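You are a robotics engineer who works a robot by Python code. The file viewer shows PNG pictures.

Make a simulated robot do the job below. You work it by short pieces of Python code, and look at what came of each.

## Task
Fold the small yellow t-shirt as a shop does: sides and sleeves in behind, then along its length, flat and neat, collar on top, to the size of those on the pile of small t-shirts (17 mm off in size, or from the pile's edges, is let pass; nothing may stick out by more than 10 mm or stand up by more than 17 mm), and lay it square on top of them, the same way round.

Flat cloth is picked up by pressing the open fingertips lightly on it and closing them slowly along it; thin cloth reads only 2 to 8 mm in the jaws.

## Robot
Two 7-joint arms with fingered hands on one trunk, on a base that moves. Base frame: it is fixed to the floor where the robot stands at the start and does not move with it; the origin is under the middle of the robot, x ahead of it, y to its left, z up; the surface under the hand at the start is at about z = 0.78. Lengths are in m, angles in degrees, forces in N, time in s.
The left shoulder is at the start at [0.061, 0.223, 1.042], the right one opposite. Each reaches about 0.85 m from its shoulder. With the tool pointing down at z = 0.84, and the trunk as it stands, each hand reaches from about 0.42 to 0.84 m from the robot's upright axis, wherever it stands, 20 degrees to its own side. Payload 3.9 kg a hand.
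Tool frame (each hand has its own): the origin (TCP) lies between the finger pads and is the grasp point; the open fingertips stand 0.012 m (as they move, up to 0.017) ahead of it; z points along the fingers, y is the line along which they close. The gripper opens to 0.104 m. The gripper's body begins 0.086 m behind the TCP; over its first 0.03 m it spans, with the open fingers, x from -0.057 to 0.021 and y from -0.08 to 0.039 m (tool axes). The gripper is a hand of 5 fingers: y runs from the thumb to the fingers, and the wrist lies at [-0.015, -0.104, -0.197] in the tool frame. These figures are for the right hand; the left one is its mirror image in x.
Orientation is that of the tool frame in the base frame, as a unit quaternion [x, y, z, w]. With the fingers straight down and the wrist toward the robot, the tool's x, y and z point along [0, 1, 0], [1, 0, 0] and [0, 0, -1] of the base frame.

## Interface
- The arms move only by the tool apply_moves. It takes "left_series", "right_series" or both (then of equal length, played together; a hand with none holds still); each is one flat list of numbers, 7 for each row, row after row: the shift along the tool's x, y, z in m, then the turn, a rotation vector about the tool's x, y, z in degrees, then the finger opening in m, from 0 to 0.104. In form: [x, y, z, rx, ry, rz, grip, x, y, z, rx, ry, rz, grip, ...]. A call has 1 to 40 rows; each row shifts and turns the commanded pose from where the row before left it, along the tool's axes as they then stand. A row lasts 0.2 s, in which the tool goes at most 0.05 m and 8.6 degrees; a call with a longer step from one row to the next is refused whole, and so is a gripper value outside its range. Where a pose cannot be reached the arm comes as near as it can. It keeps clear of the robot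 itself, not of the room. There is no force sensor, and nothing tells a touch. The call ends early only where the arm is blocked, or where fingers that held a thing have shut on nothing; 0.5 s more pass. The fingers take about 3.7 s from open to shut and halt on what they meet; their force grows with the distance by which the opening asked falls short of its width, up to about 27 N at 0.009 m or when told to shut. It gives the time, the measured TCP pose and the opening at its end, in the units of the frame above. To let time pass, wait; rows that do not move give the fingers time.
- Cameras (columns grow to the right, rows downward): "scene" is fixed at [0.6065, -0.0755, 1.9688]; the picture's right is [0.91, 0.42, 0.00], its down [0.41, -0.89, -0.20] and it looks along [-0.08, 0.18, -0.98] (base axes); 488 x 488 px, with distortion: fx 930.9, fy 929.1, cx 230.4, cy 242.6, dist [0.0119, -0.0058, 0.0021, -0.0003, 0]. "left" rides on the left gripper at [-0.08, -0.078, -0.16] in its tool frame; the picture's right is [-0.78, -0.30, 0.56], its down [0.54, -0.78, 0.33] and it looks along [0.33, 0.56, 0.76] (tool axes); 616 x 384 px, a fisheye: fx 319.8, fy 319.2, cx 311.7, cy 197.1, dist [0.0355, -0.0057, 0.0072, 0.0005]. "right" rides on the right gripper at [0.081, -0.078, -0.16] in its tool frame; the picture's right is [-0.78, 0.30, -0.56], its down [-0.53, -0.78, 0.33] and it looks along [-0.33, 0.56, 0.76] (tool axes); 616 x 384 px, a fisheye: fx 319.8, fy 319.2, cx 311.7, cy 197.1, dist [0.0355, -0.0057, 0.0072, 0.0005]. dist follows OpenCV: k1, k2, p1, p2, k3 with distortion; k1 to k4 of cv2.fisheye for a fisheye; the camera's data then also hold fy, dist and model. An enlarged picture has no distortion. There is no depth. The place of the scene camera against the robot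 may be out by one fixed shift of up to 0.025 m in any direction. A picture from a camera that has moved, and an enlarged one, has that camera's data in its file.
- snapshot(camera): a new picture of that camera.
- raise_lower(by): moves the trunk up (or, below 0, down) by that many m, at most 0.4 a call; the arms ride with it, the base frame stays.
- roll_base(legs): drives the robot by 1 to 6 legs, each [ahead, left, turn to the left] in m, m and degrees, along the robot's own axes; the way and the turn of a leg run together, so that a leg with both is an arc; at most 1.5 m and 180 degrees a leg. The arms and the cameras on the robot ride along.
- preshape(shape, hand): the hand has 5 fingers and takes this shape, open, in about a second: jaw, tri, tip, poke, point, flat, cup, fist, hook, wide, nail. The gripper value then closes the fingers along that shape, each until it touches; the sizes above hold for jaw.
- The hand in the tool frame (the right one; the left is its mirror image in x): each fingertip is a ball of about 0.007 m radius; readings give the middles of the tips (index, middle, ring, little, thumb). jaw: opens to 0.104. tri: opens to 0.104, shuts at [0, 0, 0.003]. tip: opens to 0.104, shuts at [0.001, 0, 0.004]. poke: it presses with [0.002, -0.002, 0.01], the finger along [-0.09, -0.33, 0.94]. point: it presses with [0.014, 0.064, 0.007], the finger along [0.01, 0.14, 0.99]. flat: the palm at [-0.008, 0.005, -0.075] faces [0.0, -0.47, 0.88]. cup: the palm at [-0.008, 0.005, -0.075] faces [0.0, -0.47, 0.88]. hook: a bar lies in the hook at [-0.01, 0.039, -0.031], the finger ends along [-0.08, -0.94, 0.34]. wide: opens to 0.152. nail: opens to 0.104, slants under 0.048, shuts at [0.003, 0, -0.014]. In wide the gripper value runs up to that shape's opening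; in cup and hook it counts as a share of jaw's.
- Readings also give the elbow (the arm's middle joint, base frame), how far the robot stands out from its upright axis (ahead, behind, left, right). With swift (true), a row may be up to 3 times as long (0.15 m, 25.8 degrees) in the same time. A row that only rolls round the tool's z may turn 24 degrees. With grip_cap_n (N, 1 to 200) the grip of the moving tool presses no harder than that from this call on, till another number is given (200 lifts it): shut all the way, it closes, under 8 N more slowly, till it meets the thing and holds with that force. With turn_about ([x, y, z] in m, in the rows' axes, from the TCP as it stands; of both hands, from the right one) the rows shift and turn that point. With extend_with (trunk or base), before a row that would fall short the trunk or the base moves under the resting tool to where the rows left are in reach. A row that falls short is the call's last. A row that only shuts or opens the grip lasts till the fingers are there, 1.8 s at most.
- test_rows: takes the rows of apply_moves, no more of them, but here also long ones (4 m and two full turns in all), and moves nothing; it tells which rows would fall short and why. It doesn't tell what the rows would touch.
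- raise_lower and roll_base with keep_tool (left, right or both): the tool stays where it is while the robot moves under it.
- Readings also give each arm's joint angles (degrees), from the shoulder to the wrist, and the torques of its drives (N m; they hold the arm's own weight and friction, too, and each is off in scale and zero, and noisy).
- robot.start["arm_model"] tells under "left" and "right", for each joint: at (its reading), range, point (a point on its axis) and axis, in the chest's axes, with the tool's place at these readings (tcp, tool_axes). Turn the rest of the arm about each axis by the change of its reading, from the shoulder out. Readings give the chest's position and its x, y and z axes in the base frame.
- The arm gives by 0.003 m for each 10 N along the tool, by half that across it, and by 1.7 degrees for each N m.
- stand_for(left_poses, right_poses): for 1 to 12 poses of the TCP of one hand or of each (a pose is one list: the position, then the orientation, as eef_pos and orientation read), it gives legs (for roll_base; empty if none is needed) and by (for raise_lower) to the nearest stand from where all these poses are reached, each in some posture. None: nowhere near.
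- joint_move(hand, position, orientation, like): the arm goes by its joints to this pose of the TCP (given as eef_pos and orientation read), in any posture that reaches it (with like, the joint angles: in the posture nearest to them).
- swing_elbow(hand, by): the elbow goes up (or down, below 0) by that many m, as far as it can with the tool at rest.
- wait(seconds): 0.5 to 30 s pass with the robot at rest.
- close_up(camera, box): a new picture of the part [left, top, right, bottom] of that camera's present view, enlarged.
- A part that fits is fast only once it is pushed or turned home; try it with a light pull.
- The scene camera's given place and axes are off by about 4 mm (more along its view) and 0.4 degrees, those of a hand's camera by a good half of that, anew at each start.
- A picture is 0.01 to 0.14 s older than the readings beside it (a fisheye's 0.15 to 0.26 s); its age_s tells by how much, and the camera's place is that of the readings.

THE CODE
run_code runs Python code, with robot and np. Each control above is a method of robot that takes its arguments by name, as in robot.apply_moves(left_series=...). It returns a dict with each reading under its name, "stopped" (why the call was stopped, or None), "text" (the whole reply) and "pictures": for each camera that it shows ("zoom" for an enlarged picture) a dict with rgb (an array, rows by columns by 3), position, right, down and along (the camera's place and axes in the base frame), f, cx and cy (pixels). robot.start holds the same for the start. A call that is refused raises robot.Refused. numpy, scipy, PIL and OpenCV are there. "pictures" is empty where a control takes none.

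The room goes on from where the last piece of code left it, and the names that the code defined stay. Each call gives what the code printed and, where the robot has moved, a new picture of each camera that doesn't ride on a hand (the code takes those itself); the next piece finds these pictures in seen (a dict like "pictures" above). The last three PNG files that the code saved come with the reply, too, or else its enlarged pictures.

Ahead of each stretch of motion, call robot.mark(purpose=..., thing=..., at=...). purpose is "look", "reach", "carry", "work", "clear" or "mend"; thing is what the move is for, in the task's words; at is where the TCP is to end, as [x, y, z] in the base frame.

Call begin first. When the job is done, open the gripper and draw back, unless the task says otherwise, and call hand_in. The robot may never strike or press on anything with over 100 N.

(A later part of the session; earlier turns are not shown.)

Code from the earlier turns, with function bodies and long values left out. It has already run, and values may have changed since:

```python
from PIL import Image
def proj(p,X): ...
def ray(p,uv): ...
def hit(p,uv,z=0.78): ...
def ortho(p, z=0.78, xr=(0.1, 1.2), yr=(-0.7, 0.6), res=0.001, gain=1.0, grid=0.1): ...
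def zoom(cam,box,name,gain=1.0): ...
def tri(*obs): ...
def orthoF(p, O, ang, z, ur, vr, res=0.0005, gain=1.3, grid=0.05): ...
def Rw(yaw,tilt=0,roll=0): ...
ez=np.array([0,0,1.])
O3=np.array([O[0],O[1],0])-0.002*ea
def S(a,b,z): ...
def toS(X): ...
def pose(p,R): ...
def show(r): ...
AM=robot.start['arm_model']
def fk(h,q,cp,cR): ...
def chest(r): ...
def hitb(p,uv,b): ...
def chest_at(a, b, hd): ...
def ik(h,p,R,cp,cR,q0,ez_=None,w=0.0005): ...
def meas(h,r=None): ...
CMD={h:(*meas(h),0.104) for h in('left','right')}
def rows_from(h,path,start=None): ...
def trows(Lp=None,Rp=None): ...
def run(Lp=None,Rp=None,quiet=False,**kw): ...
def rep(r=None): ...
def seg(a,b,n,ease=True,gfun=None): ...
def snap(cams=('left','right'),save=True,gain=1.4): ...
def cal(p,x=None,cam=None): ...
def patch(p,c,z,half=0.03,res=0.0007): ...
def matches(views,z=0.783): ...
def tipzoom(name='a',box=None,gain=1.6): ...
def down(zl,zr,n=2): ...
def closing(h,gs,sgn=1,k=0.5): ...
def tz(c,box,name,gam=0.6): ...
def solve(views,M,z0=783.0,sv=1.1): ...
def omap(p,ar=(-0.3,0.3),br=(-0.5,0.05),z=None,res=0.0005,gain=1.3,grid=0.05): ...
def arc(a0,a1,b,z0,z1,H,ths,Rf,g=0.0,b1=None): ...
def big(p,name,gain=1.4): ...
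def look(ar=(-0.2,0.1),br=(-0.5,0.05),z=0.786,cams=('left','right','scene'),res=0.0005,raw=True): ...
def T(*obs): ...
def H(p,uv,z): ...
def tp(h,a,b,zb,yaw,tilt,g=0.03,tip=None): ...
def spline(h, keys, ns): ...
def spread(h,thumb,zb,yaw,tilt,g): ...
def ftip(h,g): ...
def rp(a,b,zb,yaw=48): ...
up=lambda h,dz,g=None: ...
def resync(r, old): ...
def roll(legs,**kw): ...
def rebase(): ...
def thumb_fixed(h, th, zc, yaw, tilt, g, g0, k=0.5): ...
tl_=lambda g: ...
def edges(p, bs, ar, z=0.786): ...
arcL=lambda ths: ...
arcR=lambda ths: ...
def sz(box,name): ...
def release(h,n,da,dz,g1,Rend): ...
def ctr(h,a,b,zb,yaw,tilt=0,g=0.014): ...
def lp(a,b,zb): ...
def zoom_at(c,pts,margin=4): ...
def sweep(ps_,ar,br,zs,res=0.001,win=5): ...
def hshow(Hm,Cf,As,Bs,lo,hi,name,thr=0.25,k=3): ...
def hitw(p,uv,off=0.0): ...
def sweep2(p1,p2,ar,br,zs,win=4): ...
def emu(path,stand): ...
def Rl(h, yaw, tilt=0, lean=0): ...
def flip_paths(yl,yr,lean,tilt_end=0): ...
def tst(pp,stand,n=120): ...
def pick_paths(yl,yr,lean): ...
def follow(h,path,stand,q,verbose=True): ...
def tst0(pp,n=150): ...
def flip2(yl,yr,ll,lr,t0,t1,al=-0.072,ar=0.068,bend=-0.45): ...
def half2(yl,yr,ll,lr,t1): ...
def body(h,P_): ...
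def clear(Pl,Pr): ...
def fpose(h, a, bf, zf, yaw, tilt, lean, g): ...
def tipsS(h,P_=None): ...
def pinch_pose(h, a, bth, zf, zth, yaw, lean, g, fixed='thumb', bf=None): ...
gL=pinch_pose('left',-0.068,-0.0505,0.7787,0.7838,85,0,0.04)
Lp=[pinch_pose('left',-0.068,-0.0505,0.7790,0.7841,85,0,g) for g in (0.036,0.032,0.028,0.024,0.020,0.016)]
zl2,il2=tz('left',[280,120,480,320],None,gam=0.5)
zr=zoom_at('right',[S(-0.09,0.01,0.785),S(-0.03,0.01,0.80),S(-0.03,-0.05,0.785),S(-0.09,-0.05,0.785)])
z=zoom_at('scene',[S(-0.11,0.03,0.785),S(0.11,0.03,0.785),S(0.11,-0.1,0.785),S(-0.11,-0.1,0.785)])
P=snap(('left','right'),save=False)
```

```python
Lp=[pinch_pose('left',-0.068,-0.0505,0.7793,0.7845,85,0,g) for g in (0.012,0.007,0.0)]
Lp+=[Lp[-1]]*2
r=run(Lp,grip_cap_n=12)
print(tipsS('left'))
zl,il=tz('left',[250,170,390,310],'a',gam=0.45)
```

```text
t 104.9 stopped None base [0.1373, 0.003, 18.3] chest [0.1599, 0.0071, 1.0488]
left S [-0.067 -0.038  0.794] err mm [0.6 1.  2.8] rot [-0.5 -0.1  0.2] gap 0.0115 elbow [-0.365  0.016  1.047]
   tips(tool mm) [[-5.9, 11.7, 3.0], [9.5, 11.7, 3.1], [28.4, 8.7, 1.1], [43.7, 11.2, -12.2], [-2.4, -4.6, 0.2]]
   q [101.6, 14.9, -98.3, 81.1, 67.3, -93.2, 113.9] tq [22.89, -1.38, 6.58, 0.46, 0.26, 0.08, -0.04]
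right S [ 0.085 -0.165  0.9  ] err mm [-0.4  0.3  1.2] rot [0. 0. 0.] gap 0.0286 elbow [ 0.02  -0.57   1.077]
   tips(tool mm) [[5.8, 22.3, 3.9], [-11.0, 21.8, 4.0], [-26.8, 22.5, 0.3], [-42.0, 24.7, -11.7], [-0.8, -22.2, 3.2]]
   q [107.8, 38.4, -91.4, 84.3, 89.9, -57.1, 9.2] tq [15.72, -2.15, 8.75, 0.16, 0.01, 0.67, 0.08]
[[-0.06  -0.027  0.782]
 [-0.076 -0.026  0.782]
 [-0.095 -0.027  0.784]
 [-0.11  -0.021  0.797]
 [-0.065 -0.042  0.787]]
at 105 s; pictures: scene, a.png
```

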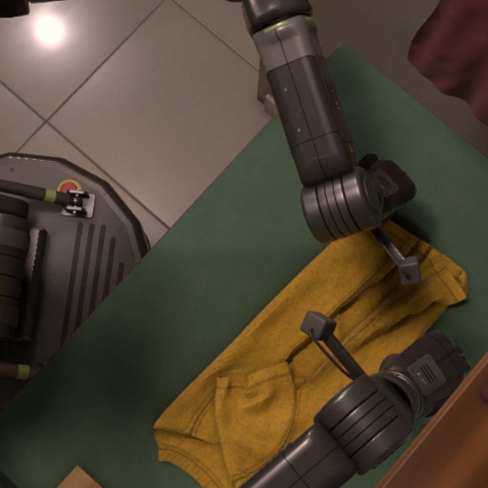

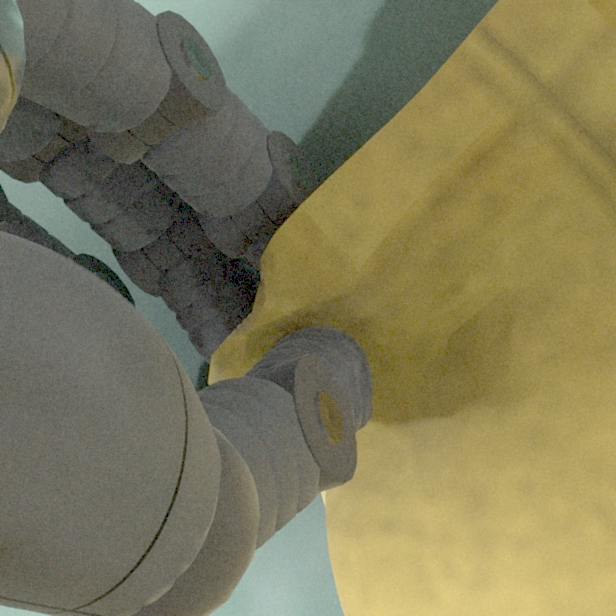

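```python
print(AM['left']['range'],AM['right']['range'])
for yr,lr in((90,0),(90,5),(80,0),(95,0)):
    gR=pinch_pose('right',0.064,-0.0505,0.7787,0.7858,yr,lr,0.04); gR2=pinch_pose('right',0.064,-0.0505,0.7787,0.7858,yr,lr,0.0)
    hovR=(gR[0]+0.03*ez,gR[1],0.04)
    for yl,tl_,ll in((85,-10,20),(85,-10,25),(75,-10,20),(85,0,20),(85,10,20),(75,0,25)):
        Lq=(S(-0.069,-0.040,0.808),Rl('left',yl,tl_,ll),0.0)
        print(yr,lr,(yl,tl_,ll),clear(Lq,hovR),clear(Lq,gR),clear(Lq,gR2),tst0({'left':[Lq]*3,'right':[hovR,gR,gR2]},90))
```

```text
[[-66.0, 170.0], [-23.0, 147.0], [-147.0, 147.0], [2.0, 144.0], [-164.0, 164.0], [-115.0, 115.0], [-172.0, 172.0]] [[-66.0, 170.0], [-23.0, 147.0], [-147.0, 147.0], [2.0, 144.0], [-164.0, 164.0], [-115.0, 115.0], [-172.0, 172.0]]
90 0 (85, -10, 20) (np.float64(-0.011), (0, 0), np.float64(0.037)) (np.float64(0.004), (0, 0), np.float64(0.052)) (np.float64(0.001), (0, 0), np.float64(0.049)) ['every row is in reach']
90 0 (85, -10, 25) (np.float64(0.004), (0, 0), np.float64(0.052)) (np.float64(0.016), (0, 0), np.float64(0.064)) (np.float64(0.014), (0, 0), np.float64(0.062)) ['every row is in reach']
90 0 (75, -10, 20) (np.float64(-0.003), (0, 0), np.float64(0.045)) (np.float64(0.01), (0, 0), np.float64(0.058)) (np.float64(0.008), (0, 0), np.float64(0.056)) ['every row is in reach']
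90 0 (85, 0, 20) (np.float64(0.005), (0, 0), np.float64(0.053)) (np.float64(0.011), (0, 0), np.float64(0.059)) (np.float64(0.016), (0, 0), np.float64(0.064)) ['every row is in reach']
90 0 (85, 10, 20) (np.float64(0.032), (0, 0), np.float64(0.08)) (np.float64(0.03), (0, 0), np.float64(0.078)) (np.float64(0.039), (0, 0), np.float64(0.087)) ['every row is in reach']
90 0 (75, 0, 25) (np.float64(0.027), (0, 0), np.float64(0.075)) (np.float64(0.032), (0, 0), np.float64(0.08)) (np.float64(0.035), (0, 0), np.float64(0.083)) ['every row is in reach']
90 5 (85, -10, 20) (np.float64(0.002), (0, 0), np.float64(0.05)) (np.float64(0.011), (0, 0), np.float64(0.059)) (np.float64(0.01), (0, 0), np.float64(0.058)) ['right : row 3 (row 3: the arm is stretched; short by 0.007 m and 4.0 degrees; the last pos']
90 5 (85, -10, 25) (np.float64(0.018), (0, 0), np.float64(0.066)) (np.float64(0.025), (0, 0), np.float64(0.073)) (np.float64(0.024), (0, 0), np.float64(0.072)) ['right : row 3 (row 3: the arm is stretched; short by 0.007 m and 4.0 degrees; the last pos']
90 5 (75, -10, 20) (np.float64(0.011), (0, 0), np.float64(0.059)) (np.float64(0.019), (0, 0), np.float64(0.067)) (np.float64(0.018), (0, 0), np.float64(0.066)) ['right : row 3 (row 3: the arm is stretched; short by 0.007 m and 4.0 degrees; the last pos']
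90 5 (85, 0, 20) (np.float64(0.017), (0, 0), np.float64(0.065)) (np.float64(0.02), (0, 0), np.float64(0.068)) (np.float64(0.025), (0, 0), np.float64(0.073)) ['right : row 3 (row 3: the arm is stretched; short by 0.007 m and 4.0 degrees; the last pos']
90 5 (85, 10, 20) (np.float64(0.042), (0, 0), np.float64(0.09)) (np.float64(0.039), (0, 0), np.float64(0.087)) (np.float64(0.048), (0, 0), np.float64(0.096)) ['right : row 3 (row 3: the arm is stretched; short by 0.007 m and 4.0 degrees; the last pos']
90 5 (75, 0, 25) (np.float64(0.041), (0, 0), np.float64(0.089)) (np.float64(0.043), (0, 0), np.float64(0.091)) (np.float64(0.047), (0, 0), np.float64(0.095)) ['right : row 3 (row 3: the arm is stretched; short by 0.007 m and 4.0 degrees; the last pos']
80 0 (85, -10, 20) (np.float64(-0.015), (0, 0), np.float64(0.033)) (np.float64(0.002), (0, 0), np.float64(0.05)) (np.float64(0.005), (0, 0), np.float64(0.053)) ['every row is in reach']
80 0 (85, -10, 25) (np.float64(-0.002), (0, 0), np.float64(0.046)) (np.float64(0.012), (0, 0), np.float64(0.06)) (np.float64(0.015), (0, 0), np.float64(0.063)) ['every row is in reach']
80 0 (75, -10, 20) (np.float64(-0.006), (0, 0), np.float64(0.042)) (np.float64(0.008), (0, 0), np.float64(0.056)) (np.float64(0.011), (0, 0), np.float64(0.059)) ['every row is in reach']
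80 0 (85, 0, 20) (np.float64(0.011), (0, 0), np.float64(0.059)) (np.float64(0.017), (0, 0), np.float64(0.065)) (np.float64(0.025), (0, 0), np.float64(0.073)) ['every row is in reach']
80 0 (85, 10, 20) (np.float64(0.041), (0, 0), np.float64(0.089)) (np.float64(0.039), (0, 0), np.float64(0.087)) (np.float64(0.05), (0, 0), np.float64(0.098)) ['every row is in reach']
80 0 (75, 0, 25) (np.float64(0.028), (0, 0), np.float64(0.076)) (np.float64(0.033), (0, 0), np.float64(0.081)) (np.float64(0.04), (0, 0), np.float64(0.088)) ['every row is in reach']
95 0 (85, -10, 20) (np.float64(-0.006), (0, 0), np.float64(0.042)) (np.float64(0.008), (0, 0), np.float64(0.056)) (np.float64(0.002), (0, 0), np.float64(0.05)) ['every row is in reach']
95 0 (85, -10, 25) (np.float64(0.009), (0, 0), np.float64(0.057)) (np.float64(0.021), (0, 0), np.float64(0.069)) (np.float64(0.015), (0, 0), np.float64(0.063)) ['every row is in reach']
95 0 (75, -10, 20) (np.float64(0.002), (0, 0), np.float64(0.05)) (np.float64(0.014), (0, 0), np.float64(0.062)) (np.float64(0.009), (0, 0), np.float64(0.057)) ['every row is in reach']
95 0 (85, 0, 20) (np.float64(0.005), (0, 0), np.float64(0.053)) (np.float64(0.011), (0, 0), np.float64(0.059)) (np.float64(0.013), (0, 0), np.float64(0.061)) ['every row is in reach']
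95 0 (85, 10, 20) (np.float64(0.03), (0, 0), np.float64(0.078)) (np.float64(0.028), (0, 0), np.float64(0.076)) (np.float64(0.035), (0, 0), np.float64(0.083)) ['every row is in reach']
95 0 (75, 0, 25) (np.float64(0.03), (0, 0), np.float64(0.078)) (np.float64(0.035), (0, 0), np.float64(0.083)) (np.float64(0.035), (0, 0), np.float64(0.083)) ['every row is in reach']
at 105 s; pictures: scene
```

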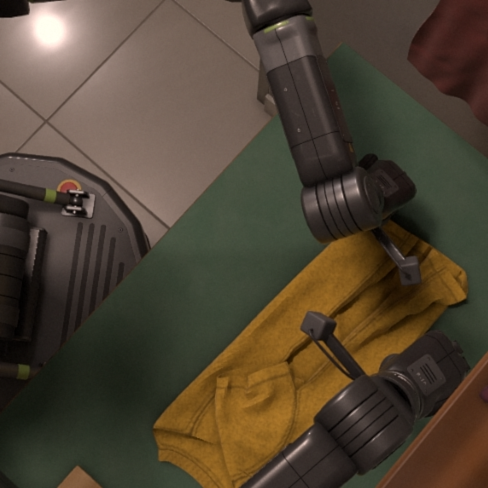

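```python
gR=pinch_pose('right',0.063,-0.0505,0.7787,0.7858,88,0,0.04); hovR=(gR[0]+0.03*ez,gR[1],0.04)
Lq=(S(-0.069,-0.039,0.810),Rl('left',80,0,25),0.0)
Lp=spline('left',[(S(-0.068,-0.039,0.801),Rl('left',84,-8,4),0.0),Lq],[2,5]); Lp+=[Lp[-1]]*3
Rp=seg(CMD['right'],hovR,10)
print([clear(a_,b_)[0] for a_,b_ in zip(Lp,Rp)]); print(tipsS('right',gR))
rr=trows(Lp+[Lp[-1]],Rp+[gR])
if 'every row is in reach' in rr['text']:
    robot.mark(purpose='reach',thing='far hem corner of the yellow t-shirt',at=[float(x) for x in gR[0]])
    r=run(Lp,Rp)
    P=snap(('left','right'),save=False); big(P['left'],'left',1.7)
    zr,ir=tz('right',[170,130,400,360],'a')
    print(tipsS('right'))
    Image.fromarray(np.hstack([omap(q_,(-0.11,0.12),(-0.09,0.04),z=0.783,res=0.00025,grid=0.01,gain=1.7) for q_ in (zr,P['left'])])).save('b.png')
```

```text
[np.float64(0.053), np.float64(0.054), np.float64(0.057), np.float64(0.034), np.float64(0.015), np.float64(0.007), np.float64(0.014), np.float64(0.014), np.float64(0.017), np.float64(0.02)]
[[ 0.058  0.004  0.779]
 [ 0.075  0.003  0.779]
 [ 0.091  0.004  0.782]
 [ 0.107  0.007  0.794]
 [ 0.062 -0.051  0.786]]
every row is in reach
left fingertips at the last pose, as now bent (base frame): [[0.682, 0.249, 0.812], [0.669, 0.257, 0.805], [0.652, 0.262, 0.799], [0.637, 0.274, 0.804], [0.669, 0.238, 0.812]]
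right fingertips at the last pose, as now bent (base frame): [[0.802, 0.237, 0.787], [0.818, 0.23, 0.787], [0.833, 0.225, 0.79], [0.848, 0.223, 0.802], [0.791, 0.193, 0.792]]
t 108.0 stopped None base [0.1373, 0.003, 18.3] chest [0.1601, 0.0082, 1.0484]
left S [-0.069 -0.04   0.811] err mm [ 0.  -0.6  1.1] rot [ 0.1 -0.3  0.2] gap 0.0098 elbow [-0.422  0.055  1.041]
   tips(tool mm) [[-4.4, 12.0, 4.0], [11.1, 12.1, 3.9], [28.3, 7.7, 0.5], [41.8, 9.7, -11.8], [-2.4, -4.6, 0.2]]
   q [100.9, 26.7, -101.1, 106.0, 43.2, -83.7, 136.8] tq [22.55, -0.11, 8.81, -0.95, -1.03, -0.34, 0.02]
right S [ 0.063 -0.022  0.823] err mm [-0.2  0.5  1.6] rot [ 0.1  0.3 -0. ] gap 0.0378 elbow [-0.045 -0.387  1.034]
   tips(tool mm) [[6.5, 27.5, 4.6], [-11.5, 27.1, 4.4], [-26.8, 26.5, 0.3], [-41.8, 28.3, -12.2], [-0.5, -28.5, 3.3]]
   q [98.8, 4.3, -88.1, 37.4, 97.8, -60.5, -19.7] tq [18.69, -1.44, 5.72, 1.21, 0.27, 0.58, 0.08]
[[ 0.057  0.005  0.808]
 [ 0.075  0.004  0.809]
 [ 0.09   0.003  0.813]
 [ 0.106  0.006  0.825]
 [ 0.062 -0.051  0.816]]
at 108 s; pictures: scene, left.png, a.png, b.png
```

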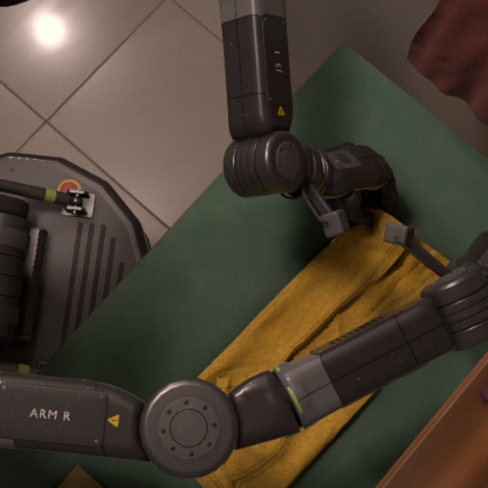

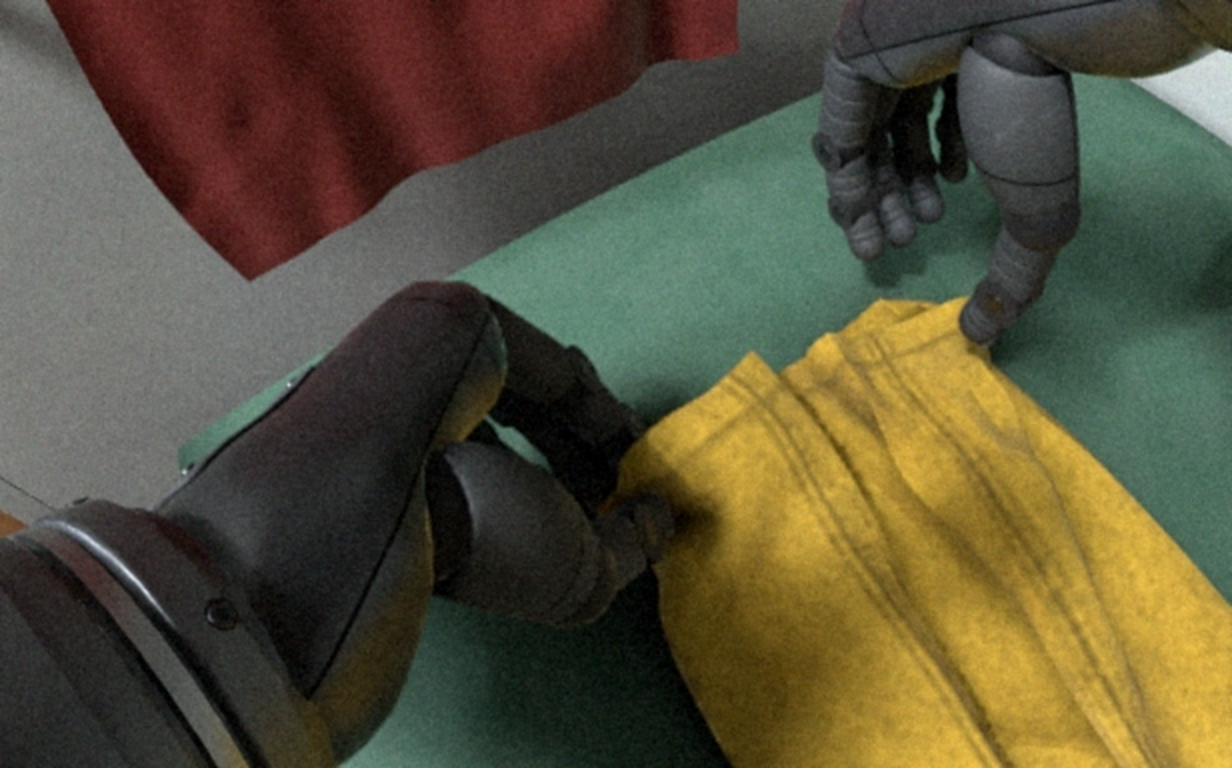

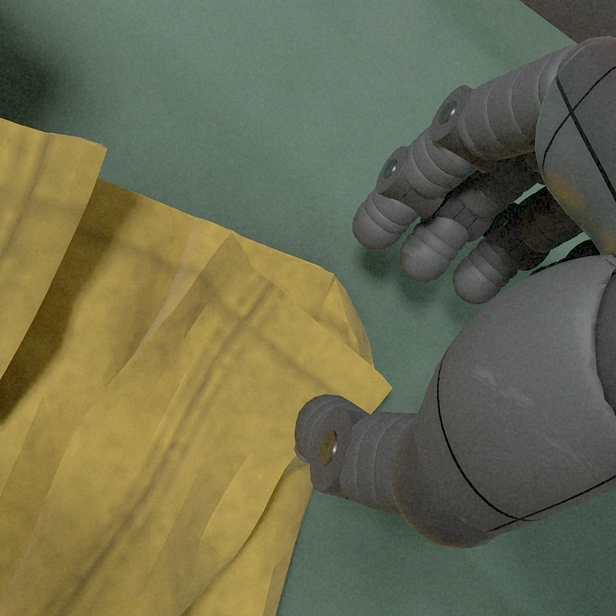

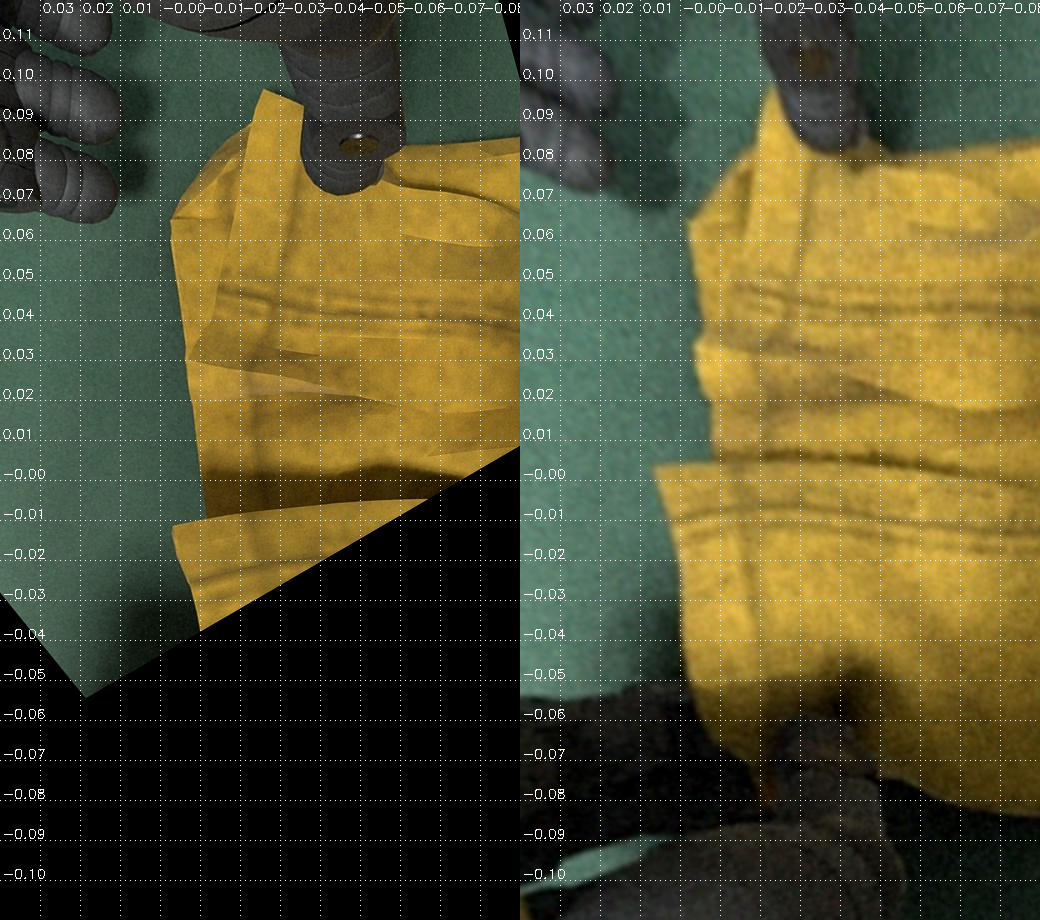

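```python
gR=pinch_pose('right',0.061,-0.053,0.7787,0.7852,88,0,0.04)
Rp=seg(CMD['right'],gR,5)
r=run(None,Rp); print(tipsS('right'))
zr,ir=tz('right',[190,150,390,350],'a')
```

```text
t 109.3 stopped None base [0.1373, 0.003, 18.3] chest [0.1598, 0.0081, 1.0485]
left S [-0.069 -0.039  0.811] err mm [-0.2 -0.4  1.4] rot [ 0.  -0.3  0.1] gap 0.0098 elbow [-0.422  0.055  1.041]
   tips(tool mm) [[-4.4, 12.0, 4.0], [11.1, 12.1, 3.9], [28.3, 7.7, 0.5], [41.8, 9.7, -11.8], [-2.4, -4.6, 0.2]]
   q [100.9, 26.8, -101.1, 106.0, 43.2, -83.7, 136.8] tq [22.63, 0.89, 7.95, -0.47, -1.01, -0.1, 0.05]
right S [ 0.062 -0.025  0.795] err mm [0.6 0.5 4.1] rot [0.3 0.1 0.1] gap 0.0381 elbow [-0.04  -0.393  1.019]
   tips(tool mm) [[6.5, 27.5, 4.6], [-11.5, 27.1, 4.4], [-26.8, 26.5, 0.3], [-41.8, 28.3, -12.2], [-0.5, -28.5, 3.3]]
   q [96.0, 5.4, -88.3, 39.6, 95.9, -57.5, -18.8] tq [16.12, -1.78, 5.06, 1.31, 0.07, 0.2, 0.06]
[[ 0.056  0.002  0.781]
 [ 0.074  0.001  0.781]
 [ 0.089  0.001  0.785]
 [ 0.104  0.003  0.797]
 [ 0.061 -0.053  0.788]]
at 109 s; pictures: scene, a.png
```

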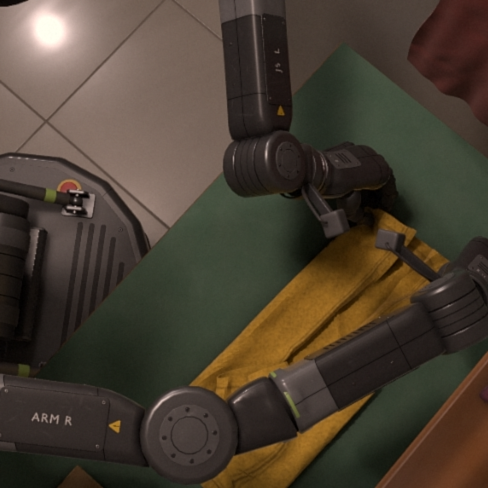

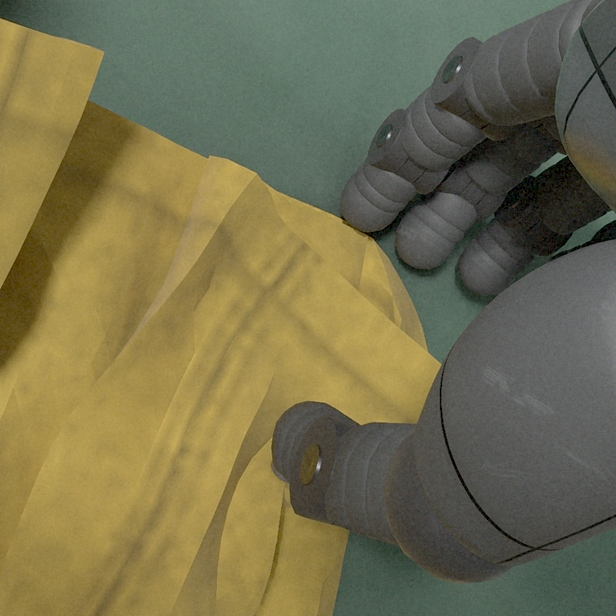

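```python
Rp=[pinch_pose('right',0.061,-0.053,0.7780,0.7866,88,0,0.04)]+[pinch_pose('right',0.061,-0.053,0.7783,0.7866,88,0,g) for g in (0.036,0.032,0.028,0.024,0.020,0.016)]
print([clear(CMD['left'],b_)[0] for b_ in Rp])
r=run(None,Rp,grip_cap_n=12); print(tipsS('right'))
zr,ir=tz('right',[190,150,390,350],'a')
zl=zoom_at('left',[S(0.1,0.02,0.785),S(0.02,0.02,0.80),S(0.02,-0.07,0.785),S(0.1,-0.07,0.81)]); Image.fromarray((255*(zl['rgb']/255.)**0.6).astype(np.uint8)).save('b.png')
```

```text
[np.float64(0.026), np.float64(0.025), np.float64(0.025), np.float64(0.025), np.float64(0.025), np.float64(0.026), np.float64(0.027)]
t 111.3 stopped None base [0.1373, 0.003, 18.3] chest [0.1599, 0.0084, 1.0485]
left S [-0.069 -0.039  0.811] err mm [-0.2 -0.2  1.2] rot [ 0.  -0.3  0.1] gap 0.0098 elbow [-0.422  0.055  1.041]
   tips(tool mm) [[-4.4, 12.0, 4.0], [11.1, 12.1, 3.9], [28.3, 7.7, 0.5], [41.8, 9.7, -11.8], [-2.4, -4.6, 0.2]]
   q [100.9, 26.8, -101.1, 106.0, 43.2, -83.7, 136.8] tq [23.02, 0.38, 8.46, -0.36, -0.99, -0.23, -0.02]
right S [ 0.062 -0.036  0.795] err mm [0.9 1.  3. ] rot [-0.1 -0.1  0.3] gap 0.0148 elbow [-0.059 -0.369  1.025]
   tips(tool mm) [[5.7, 12.8, 2.7], [-10.5, 14.4, 3.3], [-28.3, 11.9, 0.4], [-43.3, 14.0, -12.9], [0.9, -4.8, -0.5]]
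   q [97.3, 0.1, -89.2, 30.3, 96.1, -65.3, -21.6] tq [17.75, -2.02, 4.33, 0.85, 0.09, 0.08, 0.03]
[[ 0.057 -0.024  0.782]
 [ 0.073 -0.023  0.781]
 [ 0.091 -0.026  0.785]
 [ 0.106 -0.021  0.797]
 [ 0.061 -0.041  0.789]]
at 112 s; pictures: scene, a.png, b.png
```

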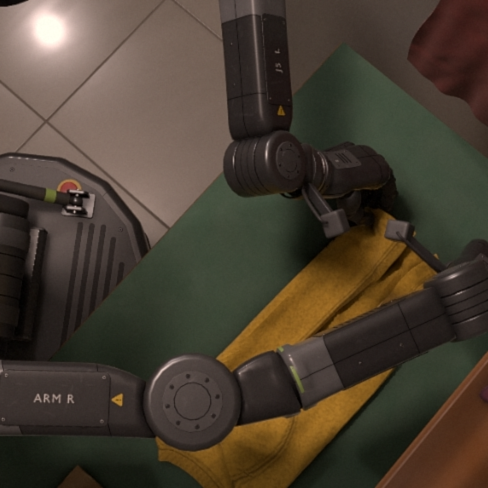

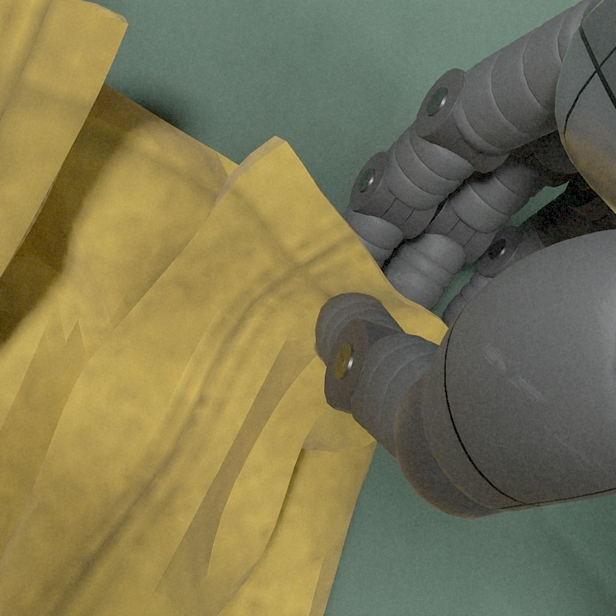

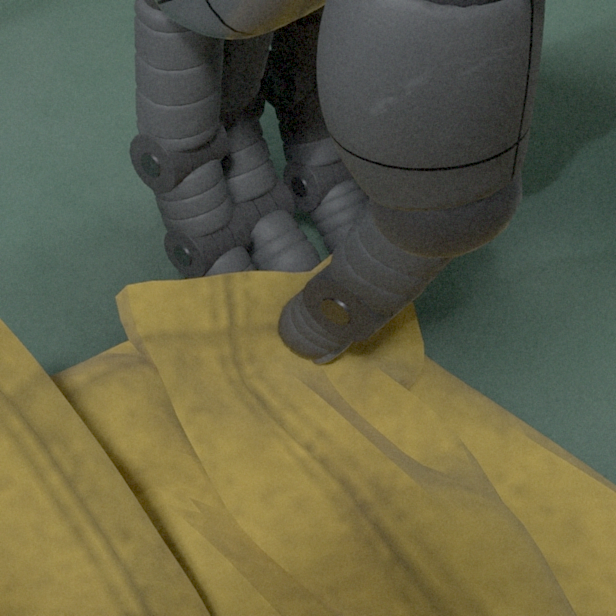

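```python
Rp=[pinch_pose('right',0.061,-0.054,0.7788,0.7862,88,0,g) for g in (0.012,0.007,0.0)]
Rp+=[Rp[-1]]*2
_=trows(None,Rp)
r=run(None,Rp,grip_cap_n=12); print(tipsS('right'))
zr,ir=tz('right',[230,170,380,320],'a')
zl=zoom_at('left',[S(0.1,0.02,0.785),S(0.02,0.02,0.80),S(0.02,-0.07,0.785),S(0.1,-0.07,0.81)]); Image.fromarray((255*(zl['rgb']/255.)**0.6).astype(np.uint8)).save('b.png')
```

```text
every row is in reach
right fingertips at the last pose, as now bent (base frame): [[0.791, 0.21, 0.787], [0.807, 0.204, 0.785], [0.82, 0.196, 0.79], [0.837, 0.195, 0.801], [0.787, 0.188, 0.794]]
t 113.5 stopped None base [0.1373, 0.003, 18.3] chest [0.1598, 0.0084, 1.0484]
left S [-0.069 -0.039  0.812] err mm [ 0.1 -0.3  1.7] rot [ 0.  -0.3  0.1] gap 0.0098 elbow [-0.422  0.055  1.041]
   tips(tool mm) [[-4.4, 12.0, 4.0], [11.1, 12.1, 3.9], [28.3, 7.7, 0.5], [41.8, 9.7, -11.8], [-2.4, -4.6, 0.2]]
   q [100.9, 26.7, -101.0, 106.0, 43.3, -83.8, 136.8] tq [23.11, 0.18, 8.3, 0.02, -1.03, -0.26, 0.06]
right S [ 0.062 -0.04   0.795] err mm [0.7 1.8 3.3] rot [-0.4  0.2  0.4] gap 0.0053 elbow [-0.068 -0.359  1.027]
   tips(tool mm) [[5.6, 10.1, 3.9], [-11.1, 9.4, 3.2], [-27.0, 4.8, 0.2], [-43.3, 7.6, -11.9], [1.4, -4.9, 2.0]]
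   q [97.5, -2.2, -89.1, 25.8, 96.4, -68.0, -23.5] tq [16.25, -1.31, 3.22, 1.5, 0.07, -0.08, 0.1]
[[ 0.056 -0.031  0.781]
 [ 0.073 -0.033  0.782]
 [ 0.089 -0.037  0.786]
 [ 0.105 -0.032  0.797]
 [ 0.06  -0.045  0.787]]
at 114 s; pictures: scene, a.png, b.png
```

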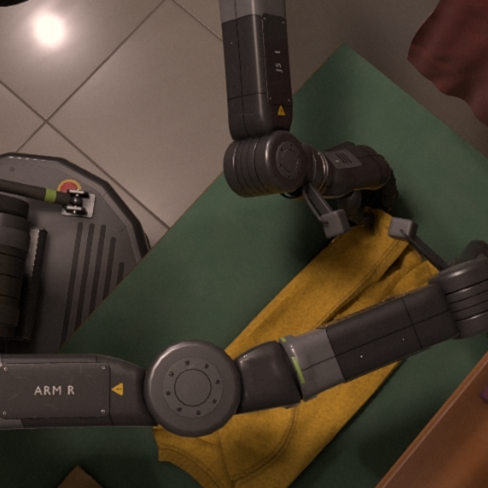

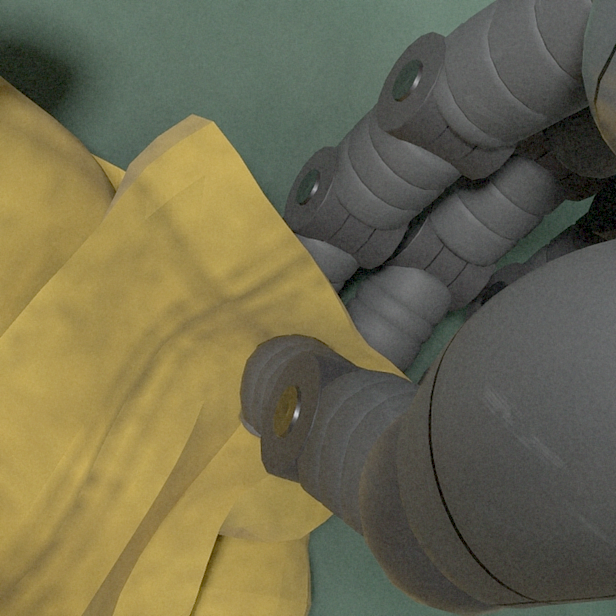

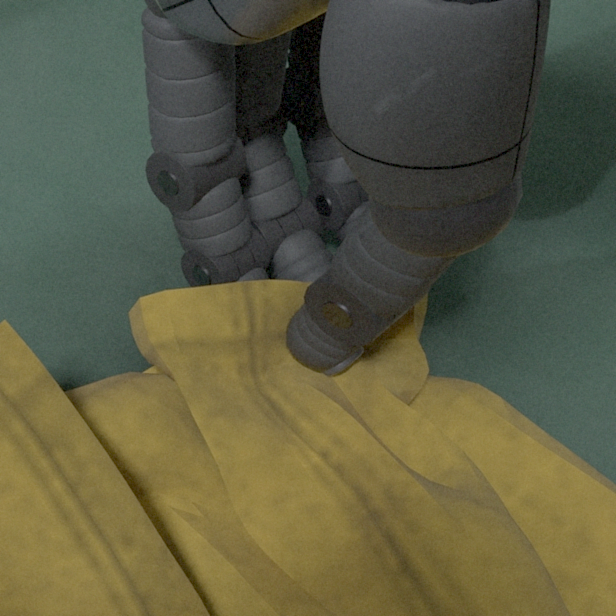

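```python
robot.mark(purpose='work',thing='yellow t-shirt: fold the hem half over along its length',at=[float(x) for x in S(0.0,-0.45,0.82)])
Lp=seg(CMD['left'],(S(-0.069,-0.041,0.832),Rl('left',81,0,22),0.0),6)
Rp=seg(CMD['right'],(S(0.063,-0.043,0.832),Rl('right',88,-10,1),0.0),6)
print([clear(a_,b_)[0] for a_,b_ in zip(Lp,Rp)])
rr=trows(Lp,Rp)
if 'every row is in reach' in rr['text']:
    r=run(Lp,Rp)
    P=snap(('left','right'),save=False); big(P['left'],'left',1.5); big(P['right'],'right',1.5)
    zr,ir=tz('right',[150,130,400,380],None); zl,il=tz('left',[250,130,500,380],None)
    Image.fromarray(np.hstack([il,ir])).save('a.png')
```

```text
[np.float64(0.027), np.float64(0.023), np.float64(0.019), np.float64(0.016), np.float64(0.013), np.float64(0.011)]
every row is in reach
left fingertips at the last pose, as now bent (base frame): [[0.68, 0.248, 0.832], [0.667, 0.255, 0.826], [0.65, 0.259, 0.822], [0.635, 0.269, 0.829], [0.669, 0.236, 0.834]]
right fingertips at the last pose, as now bent (base frame): [[0.791, 0.206, 0.828], [0.808, 0.2, 0.828], [0.82, 0.19, 0.832], [0.837, 0.189, 0.843], [0.79, 0.191, 0.832]]
t 115.2 stopped None base [0.1373, 0.003, 18.3] chest [0.1603, 0.0082, 1.0483]
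left S [-0.069 -0.041  0.834] err mm [ 0.2 -0.1  1.7] rot [-0.4 -0.4  0.5] gap 0.0098 elbow [-0.414  0.05   1.055]
   tips(tool mm) [[-4.4, 12.0, 4.0], [11.1, 12.1, 3.9], [28.3, 7.7, 0.5], [41.8, 9.7, -11.8], [-2.4, -4.6, 0.2]]
   q [103.4, 25.1, -99.2, 104.8, 47.9, -87.7, 133.9] tq [23.79, 0.97, 8.59, -0.26, -1.03, -0.26, 0.0]
right S [ 0.064 -0.043  0.834] err mm [0.7 0.5 1.8] rot [0.1 0.  0.1] gap 0.0045 elbow [-0.039 -0.394  1.046]
   tips(tool mm) [[6.9, 10.9, 3.9], [-11.4, 8.5, 3.3], [-27.0, 4.8, 0.2], [-42.0, 6.5, -12.4], [1.1, -4.2, 1.6]]
   q [100.9, 5.8, -89.9, 39.3, 99.2, -65.0, -18.1] tq [18.63, -1.96, 5.96, 1.05, 0.23, 0.44, 0.07]
at 115 s; pictures: scene, left.png, right.png, a.png
```

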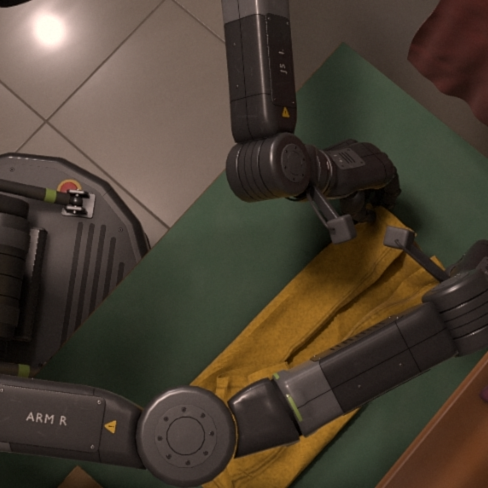

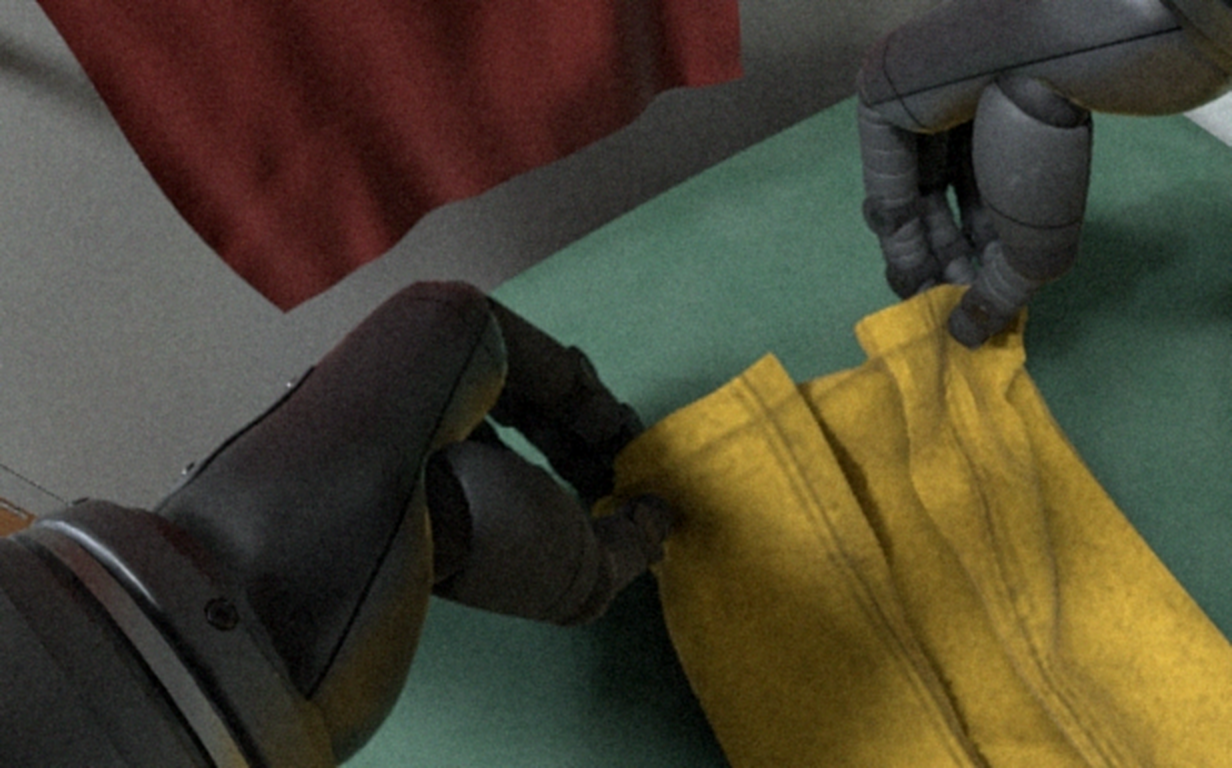

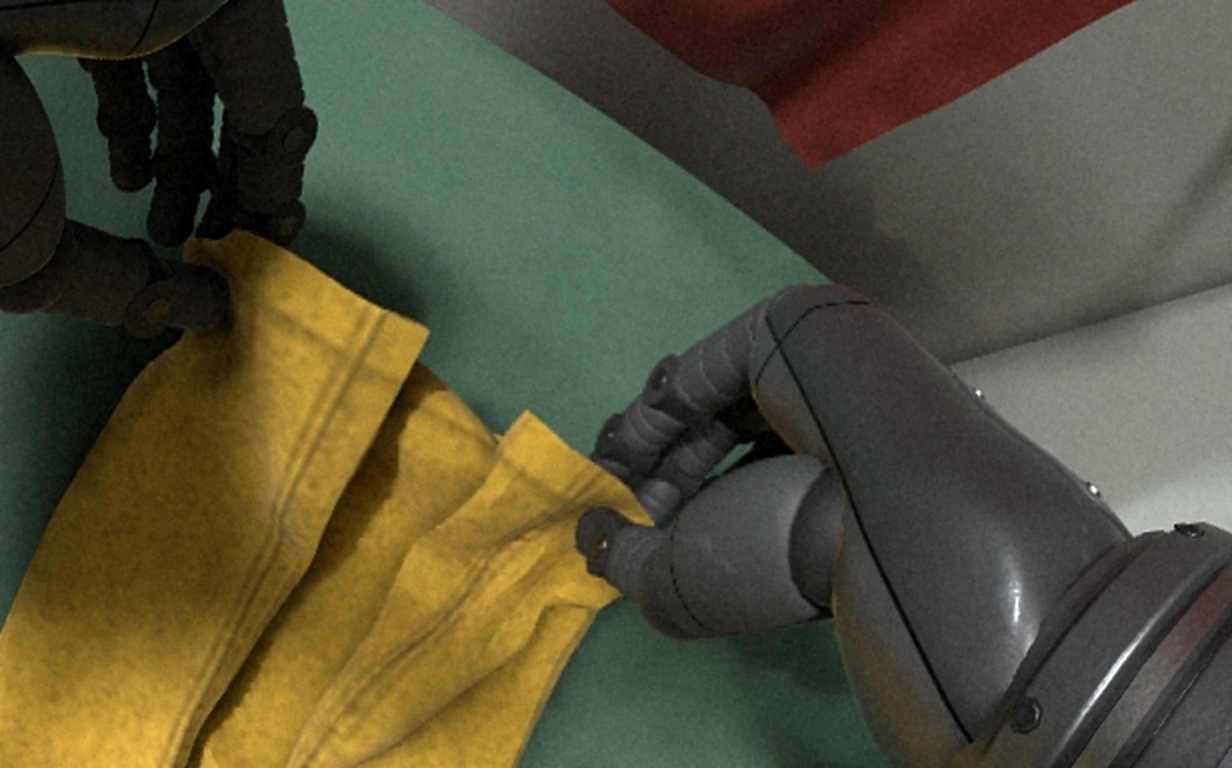

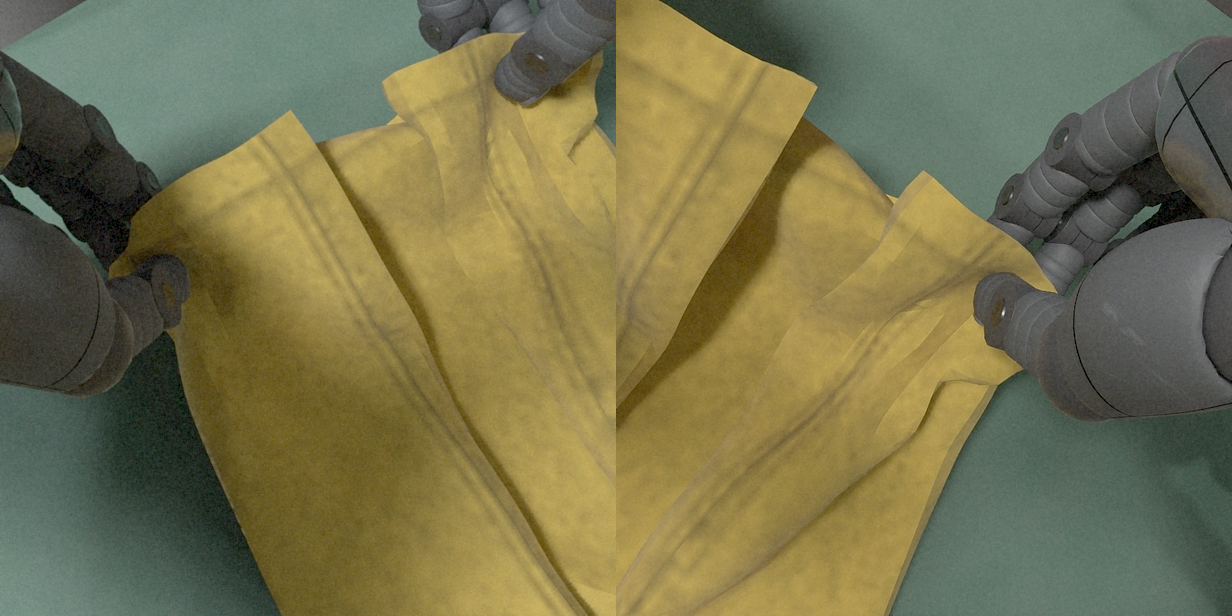

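```python
pts=[S(-0.09,0.0,0.83),S(0.1,0.0,0.83),S(0.1,-0.13,0.785),S(-0.09,-0.13,0.785)]
zl=zoom_at('left',pts); zr=zoom_at('right',pts)
Hm,Cf,As,Bs=sweep2(cal(zl),cal(zr),(-0.1,0.11),(-0.14,0.01),np.arange(0.775,0.86,0.001))
hshow(Hm,Cf,As,Bs,0.778,0.85,'a')
z=zoom_at('scene',[S(-0.11,0.03,0.8),S(0.11,0.03,0.8),S(0.11,-0.1,0.8),S(-0.11,-0.1,0.8)]); Image.fromarray(np.clip(z['rgb']*1.7,0,255).astype(np.uint8)).save('b.png')
```

```text
shift (np.float32(0.48639748), np.float64(-0.002))
at 115 s; pictures: a.png, b.png
```

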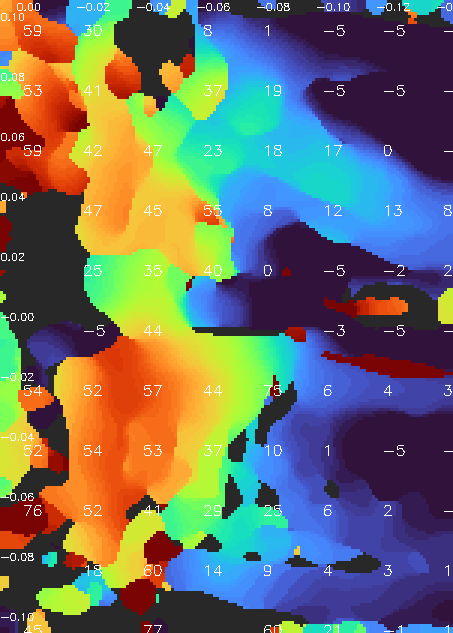

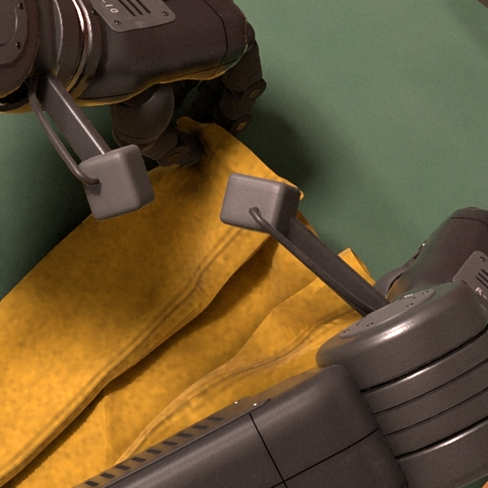

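```python
zr,ir=tz('right',[150,130,400,380],None); zl,il=tz('left',[250,130,500,380],None)
rows=[]
for zz in (0.79,0.80,0.81,0.82,0.83):
    rows.append(np.vstack([omap(q_,(-0.03,0.06),(-0.06,0.0),z=zz,res=0.00025,grid=0.01,gain=1.7) for q_ in (z,zl,zr)]))
Image.fromarray(np.hstack(rows)).save('a.png')
```

```text
at 115 s; pictures: a.png
```

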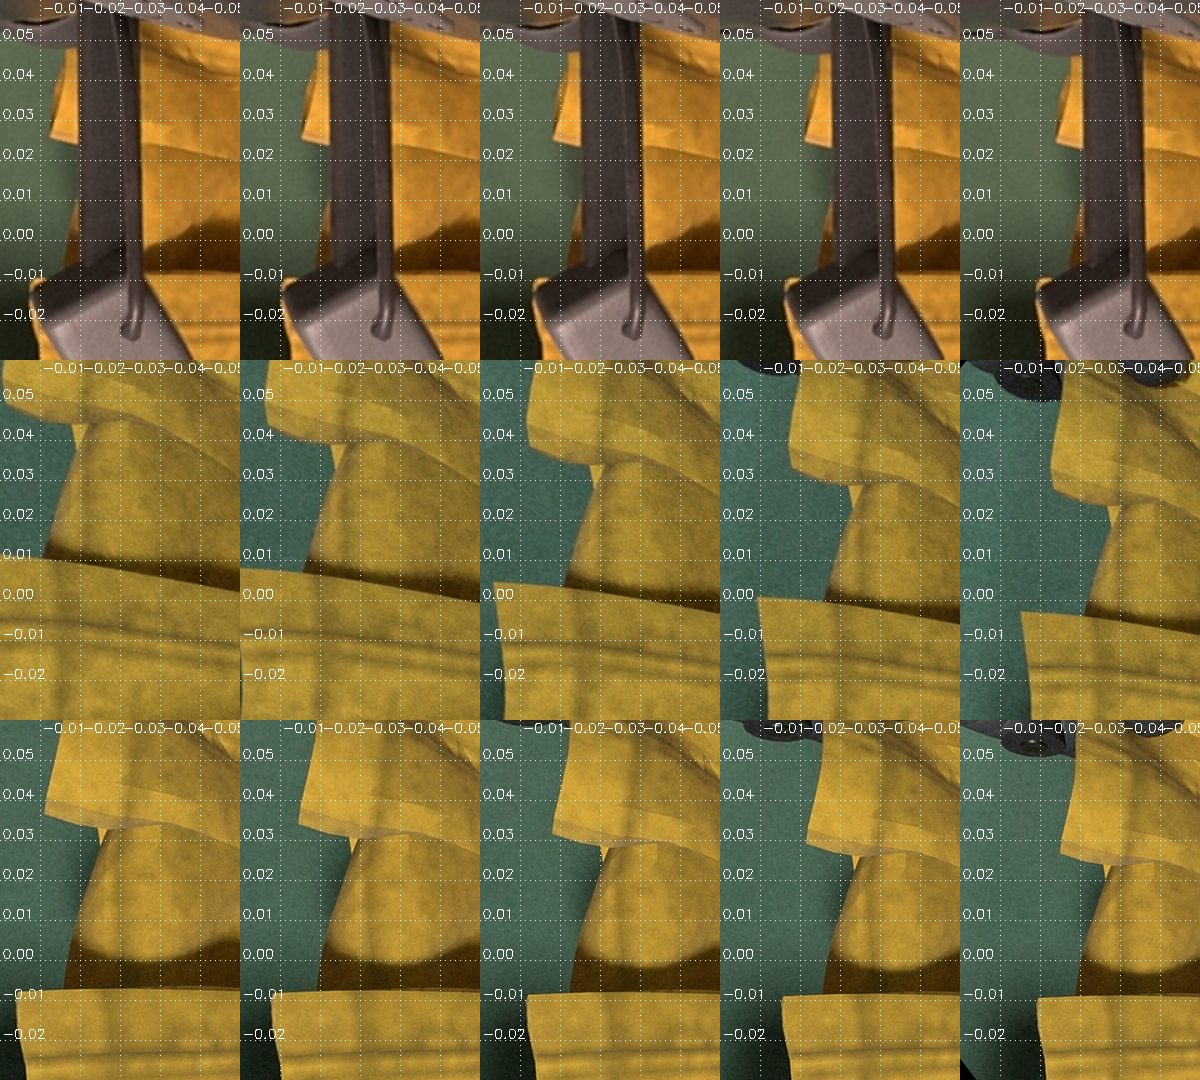

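```python
def second(yl,yr,ll,lr,tl1,tr1,bend=-0.465):
    out={}
    for h,a,y,ln,t1 in(('left',-0.069,yl,ll,tl1),('right',0.063,yr,lr,tr1)):
        out[h]=[(S(a,b,z),Rl(h,y,t1*f,ln),0.0) for b,z,f in((-0.305,0.975,0.2),(-0.37,0.94,0.5),(-0.43,0.88,0.8),(bend,0.825,1),(bend-0.04,0.83,1))]
    return out
for stand in((-0.492,-0.566,38),(-0.492,-0.566,30),(-0.48,-0.58,25),(-0.492,-0.55,20)):
    for args in((81,88,20,4,0,0),(81,88,20,4,20,15),(81,88,14,10,20,15),(75,85,14,12,30,30)):
        pp=second(*args)
        print(stand,args,min(clear(a_,b_)[0] for a_,b_ in zip(pp['left'],pp['right'])),tst(pp,stand,80))
```

```text
(-0.492, -0.566, 38) (81, 88, 20, 4, 0, 0) 0.005 ['left : row 5 (row 5: joint 2, 6 at its end ; short by 0.015 m and 0.0 degrees; n']
(-0.492, -0.566, 38) (81, 88, 20, 4, 20, 15) 0.007 ["left : row 3, 4, 5 (row 3: the arm would meet the robot's body; short by 0.004 m"]
(-0.492, -0.566, 38) (81, 88, 14, 10, 20, 15) 0.006 ["left : row 3, 4, 5 (row 3: the arm would meet the robot's body; short by 0.017 m"]
(-0.492, -0.566, 38) (75, 85, 14, 12, 30, 30) 0.018 ["left : row 3, 4, 5 (row 3: the arm would meet the robot's body; short by 0.027 m"]
(-0.492, -0.566, 30) (81, 88, 20, 4, 0, 0) 0.005 ['every row is in reach']
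(-0.492, -0.566, 30) (81, 88, 20, 4, 20, 15) 0.007 ["left : row 4, 5 (row 4: the arm would meet the robot's body; short by 0.027 m an"]
(-0.492, -0.566, 30) (81, 88, 14, 10, 20, 15) 0.006 ["left : row 4, 5 (row 4: the arm would meet the robot's body; short by 0.037 m an"]
(-0.492, -0.566, 30) (75, 85, 14, 12, 30, 30) 0.018 ["left : row 4, 5 (row 4: the arm would meet the robot's body; short by 0.063 m an"]
(-0.48, -0.58, 25) (81, 88, 20, 4, 0, 0) 0.005 ['every row is in reach']
(-0.48, -0.58, 25) (81, 88, 20, 4, 20, 15) 0.007 ['left : row 4, 5 (row 4: joint 6, 7 at its end ; short by 0.033 m and 2.0 degrees']
(-0.48, -0.58, 25) (81, 88, 14, 10, 20, 15) 0.006 ["left : row 5 (row 5: the arm would meet the robot's body; short by 0.034 m and 0"]
(-0.48, -0.58, 25) (75, 85, 14, 12, 30, 30) 0.018 ["left : row 4, 5 (row 4: the arm would meet the robot's body; short by 0.031 m an"]
(-0.492, -0.55, 20) (81, 88, 20, 4, 0, 0) 0.005 ['left : row 4, 5 (row 4: joint 6, 7 at its end ; short by 0.011 m and 0.0 degrees']
(-0.492, -0.55, 20) (81, 88, 20, 4, 20, 15) 0.007 ['left : row 4, 5 (row 4: joint 6, 7 at its end ; short by 0.066 m and 4.0 degrees']
(-0.492, -0.55, 20) (81, 88, 14, 10, 20, 15) 0.006 ["left : row 5 (row 5: the arm would meet the robot's body; short by 0.039 m and 0"]
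(-0.492, -0.55, 20) (75, 85, 14, 12, 30, 30) 0.018 ["left : row 4, 5 (row 4: the arm would meet the robot's body; short by 0.038 m an"]
at 115 s; pictures: scene
```

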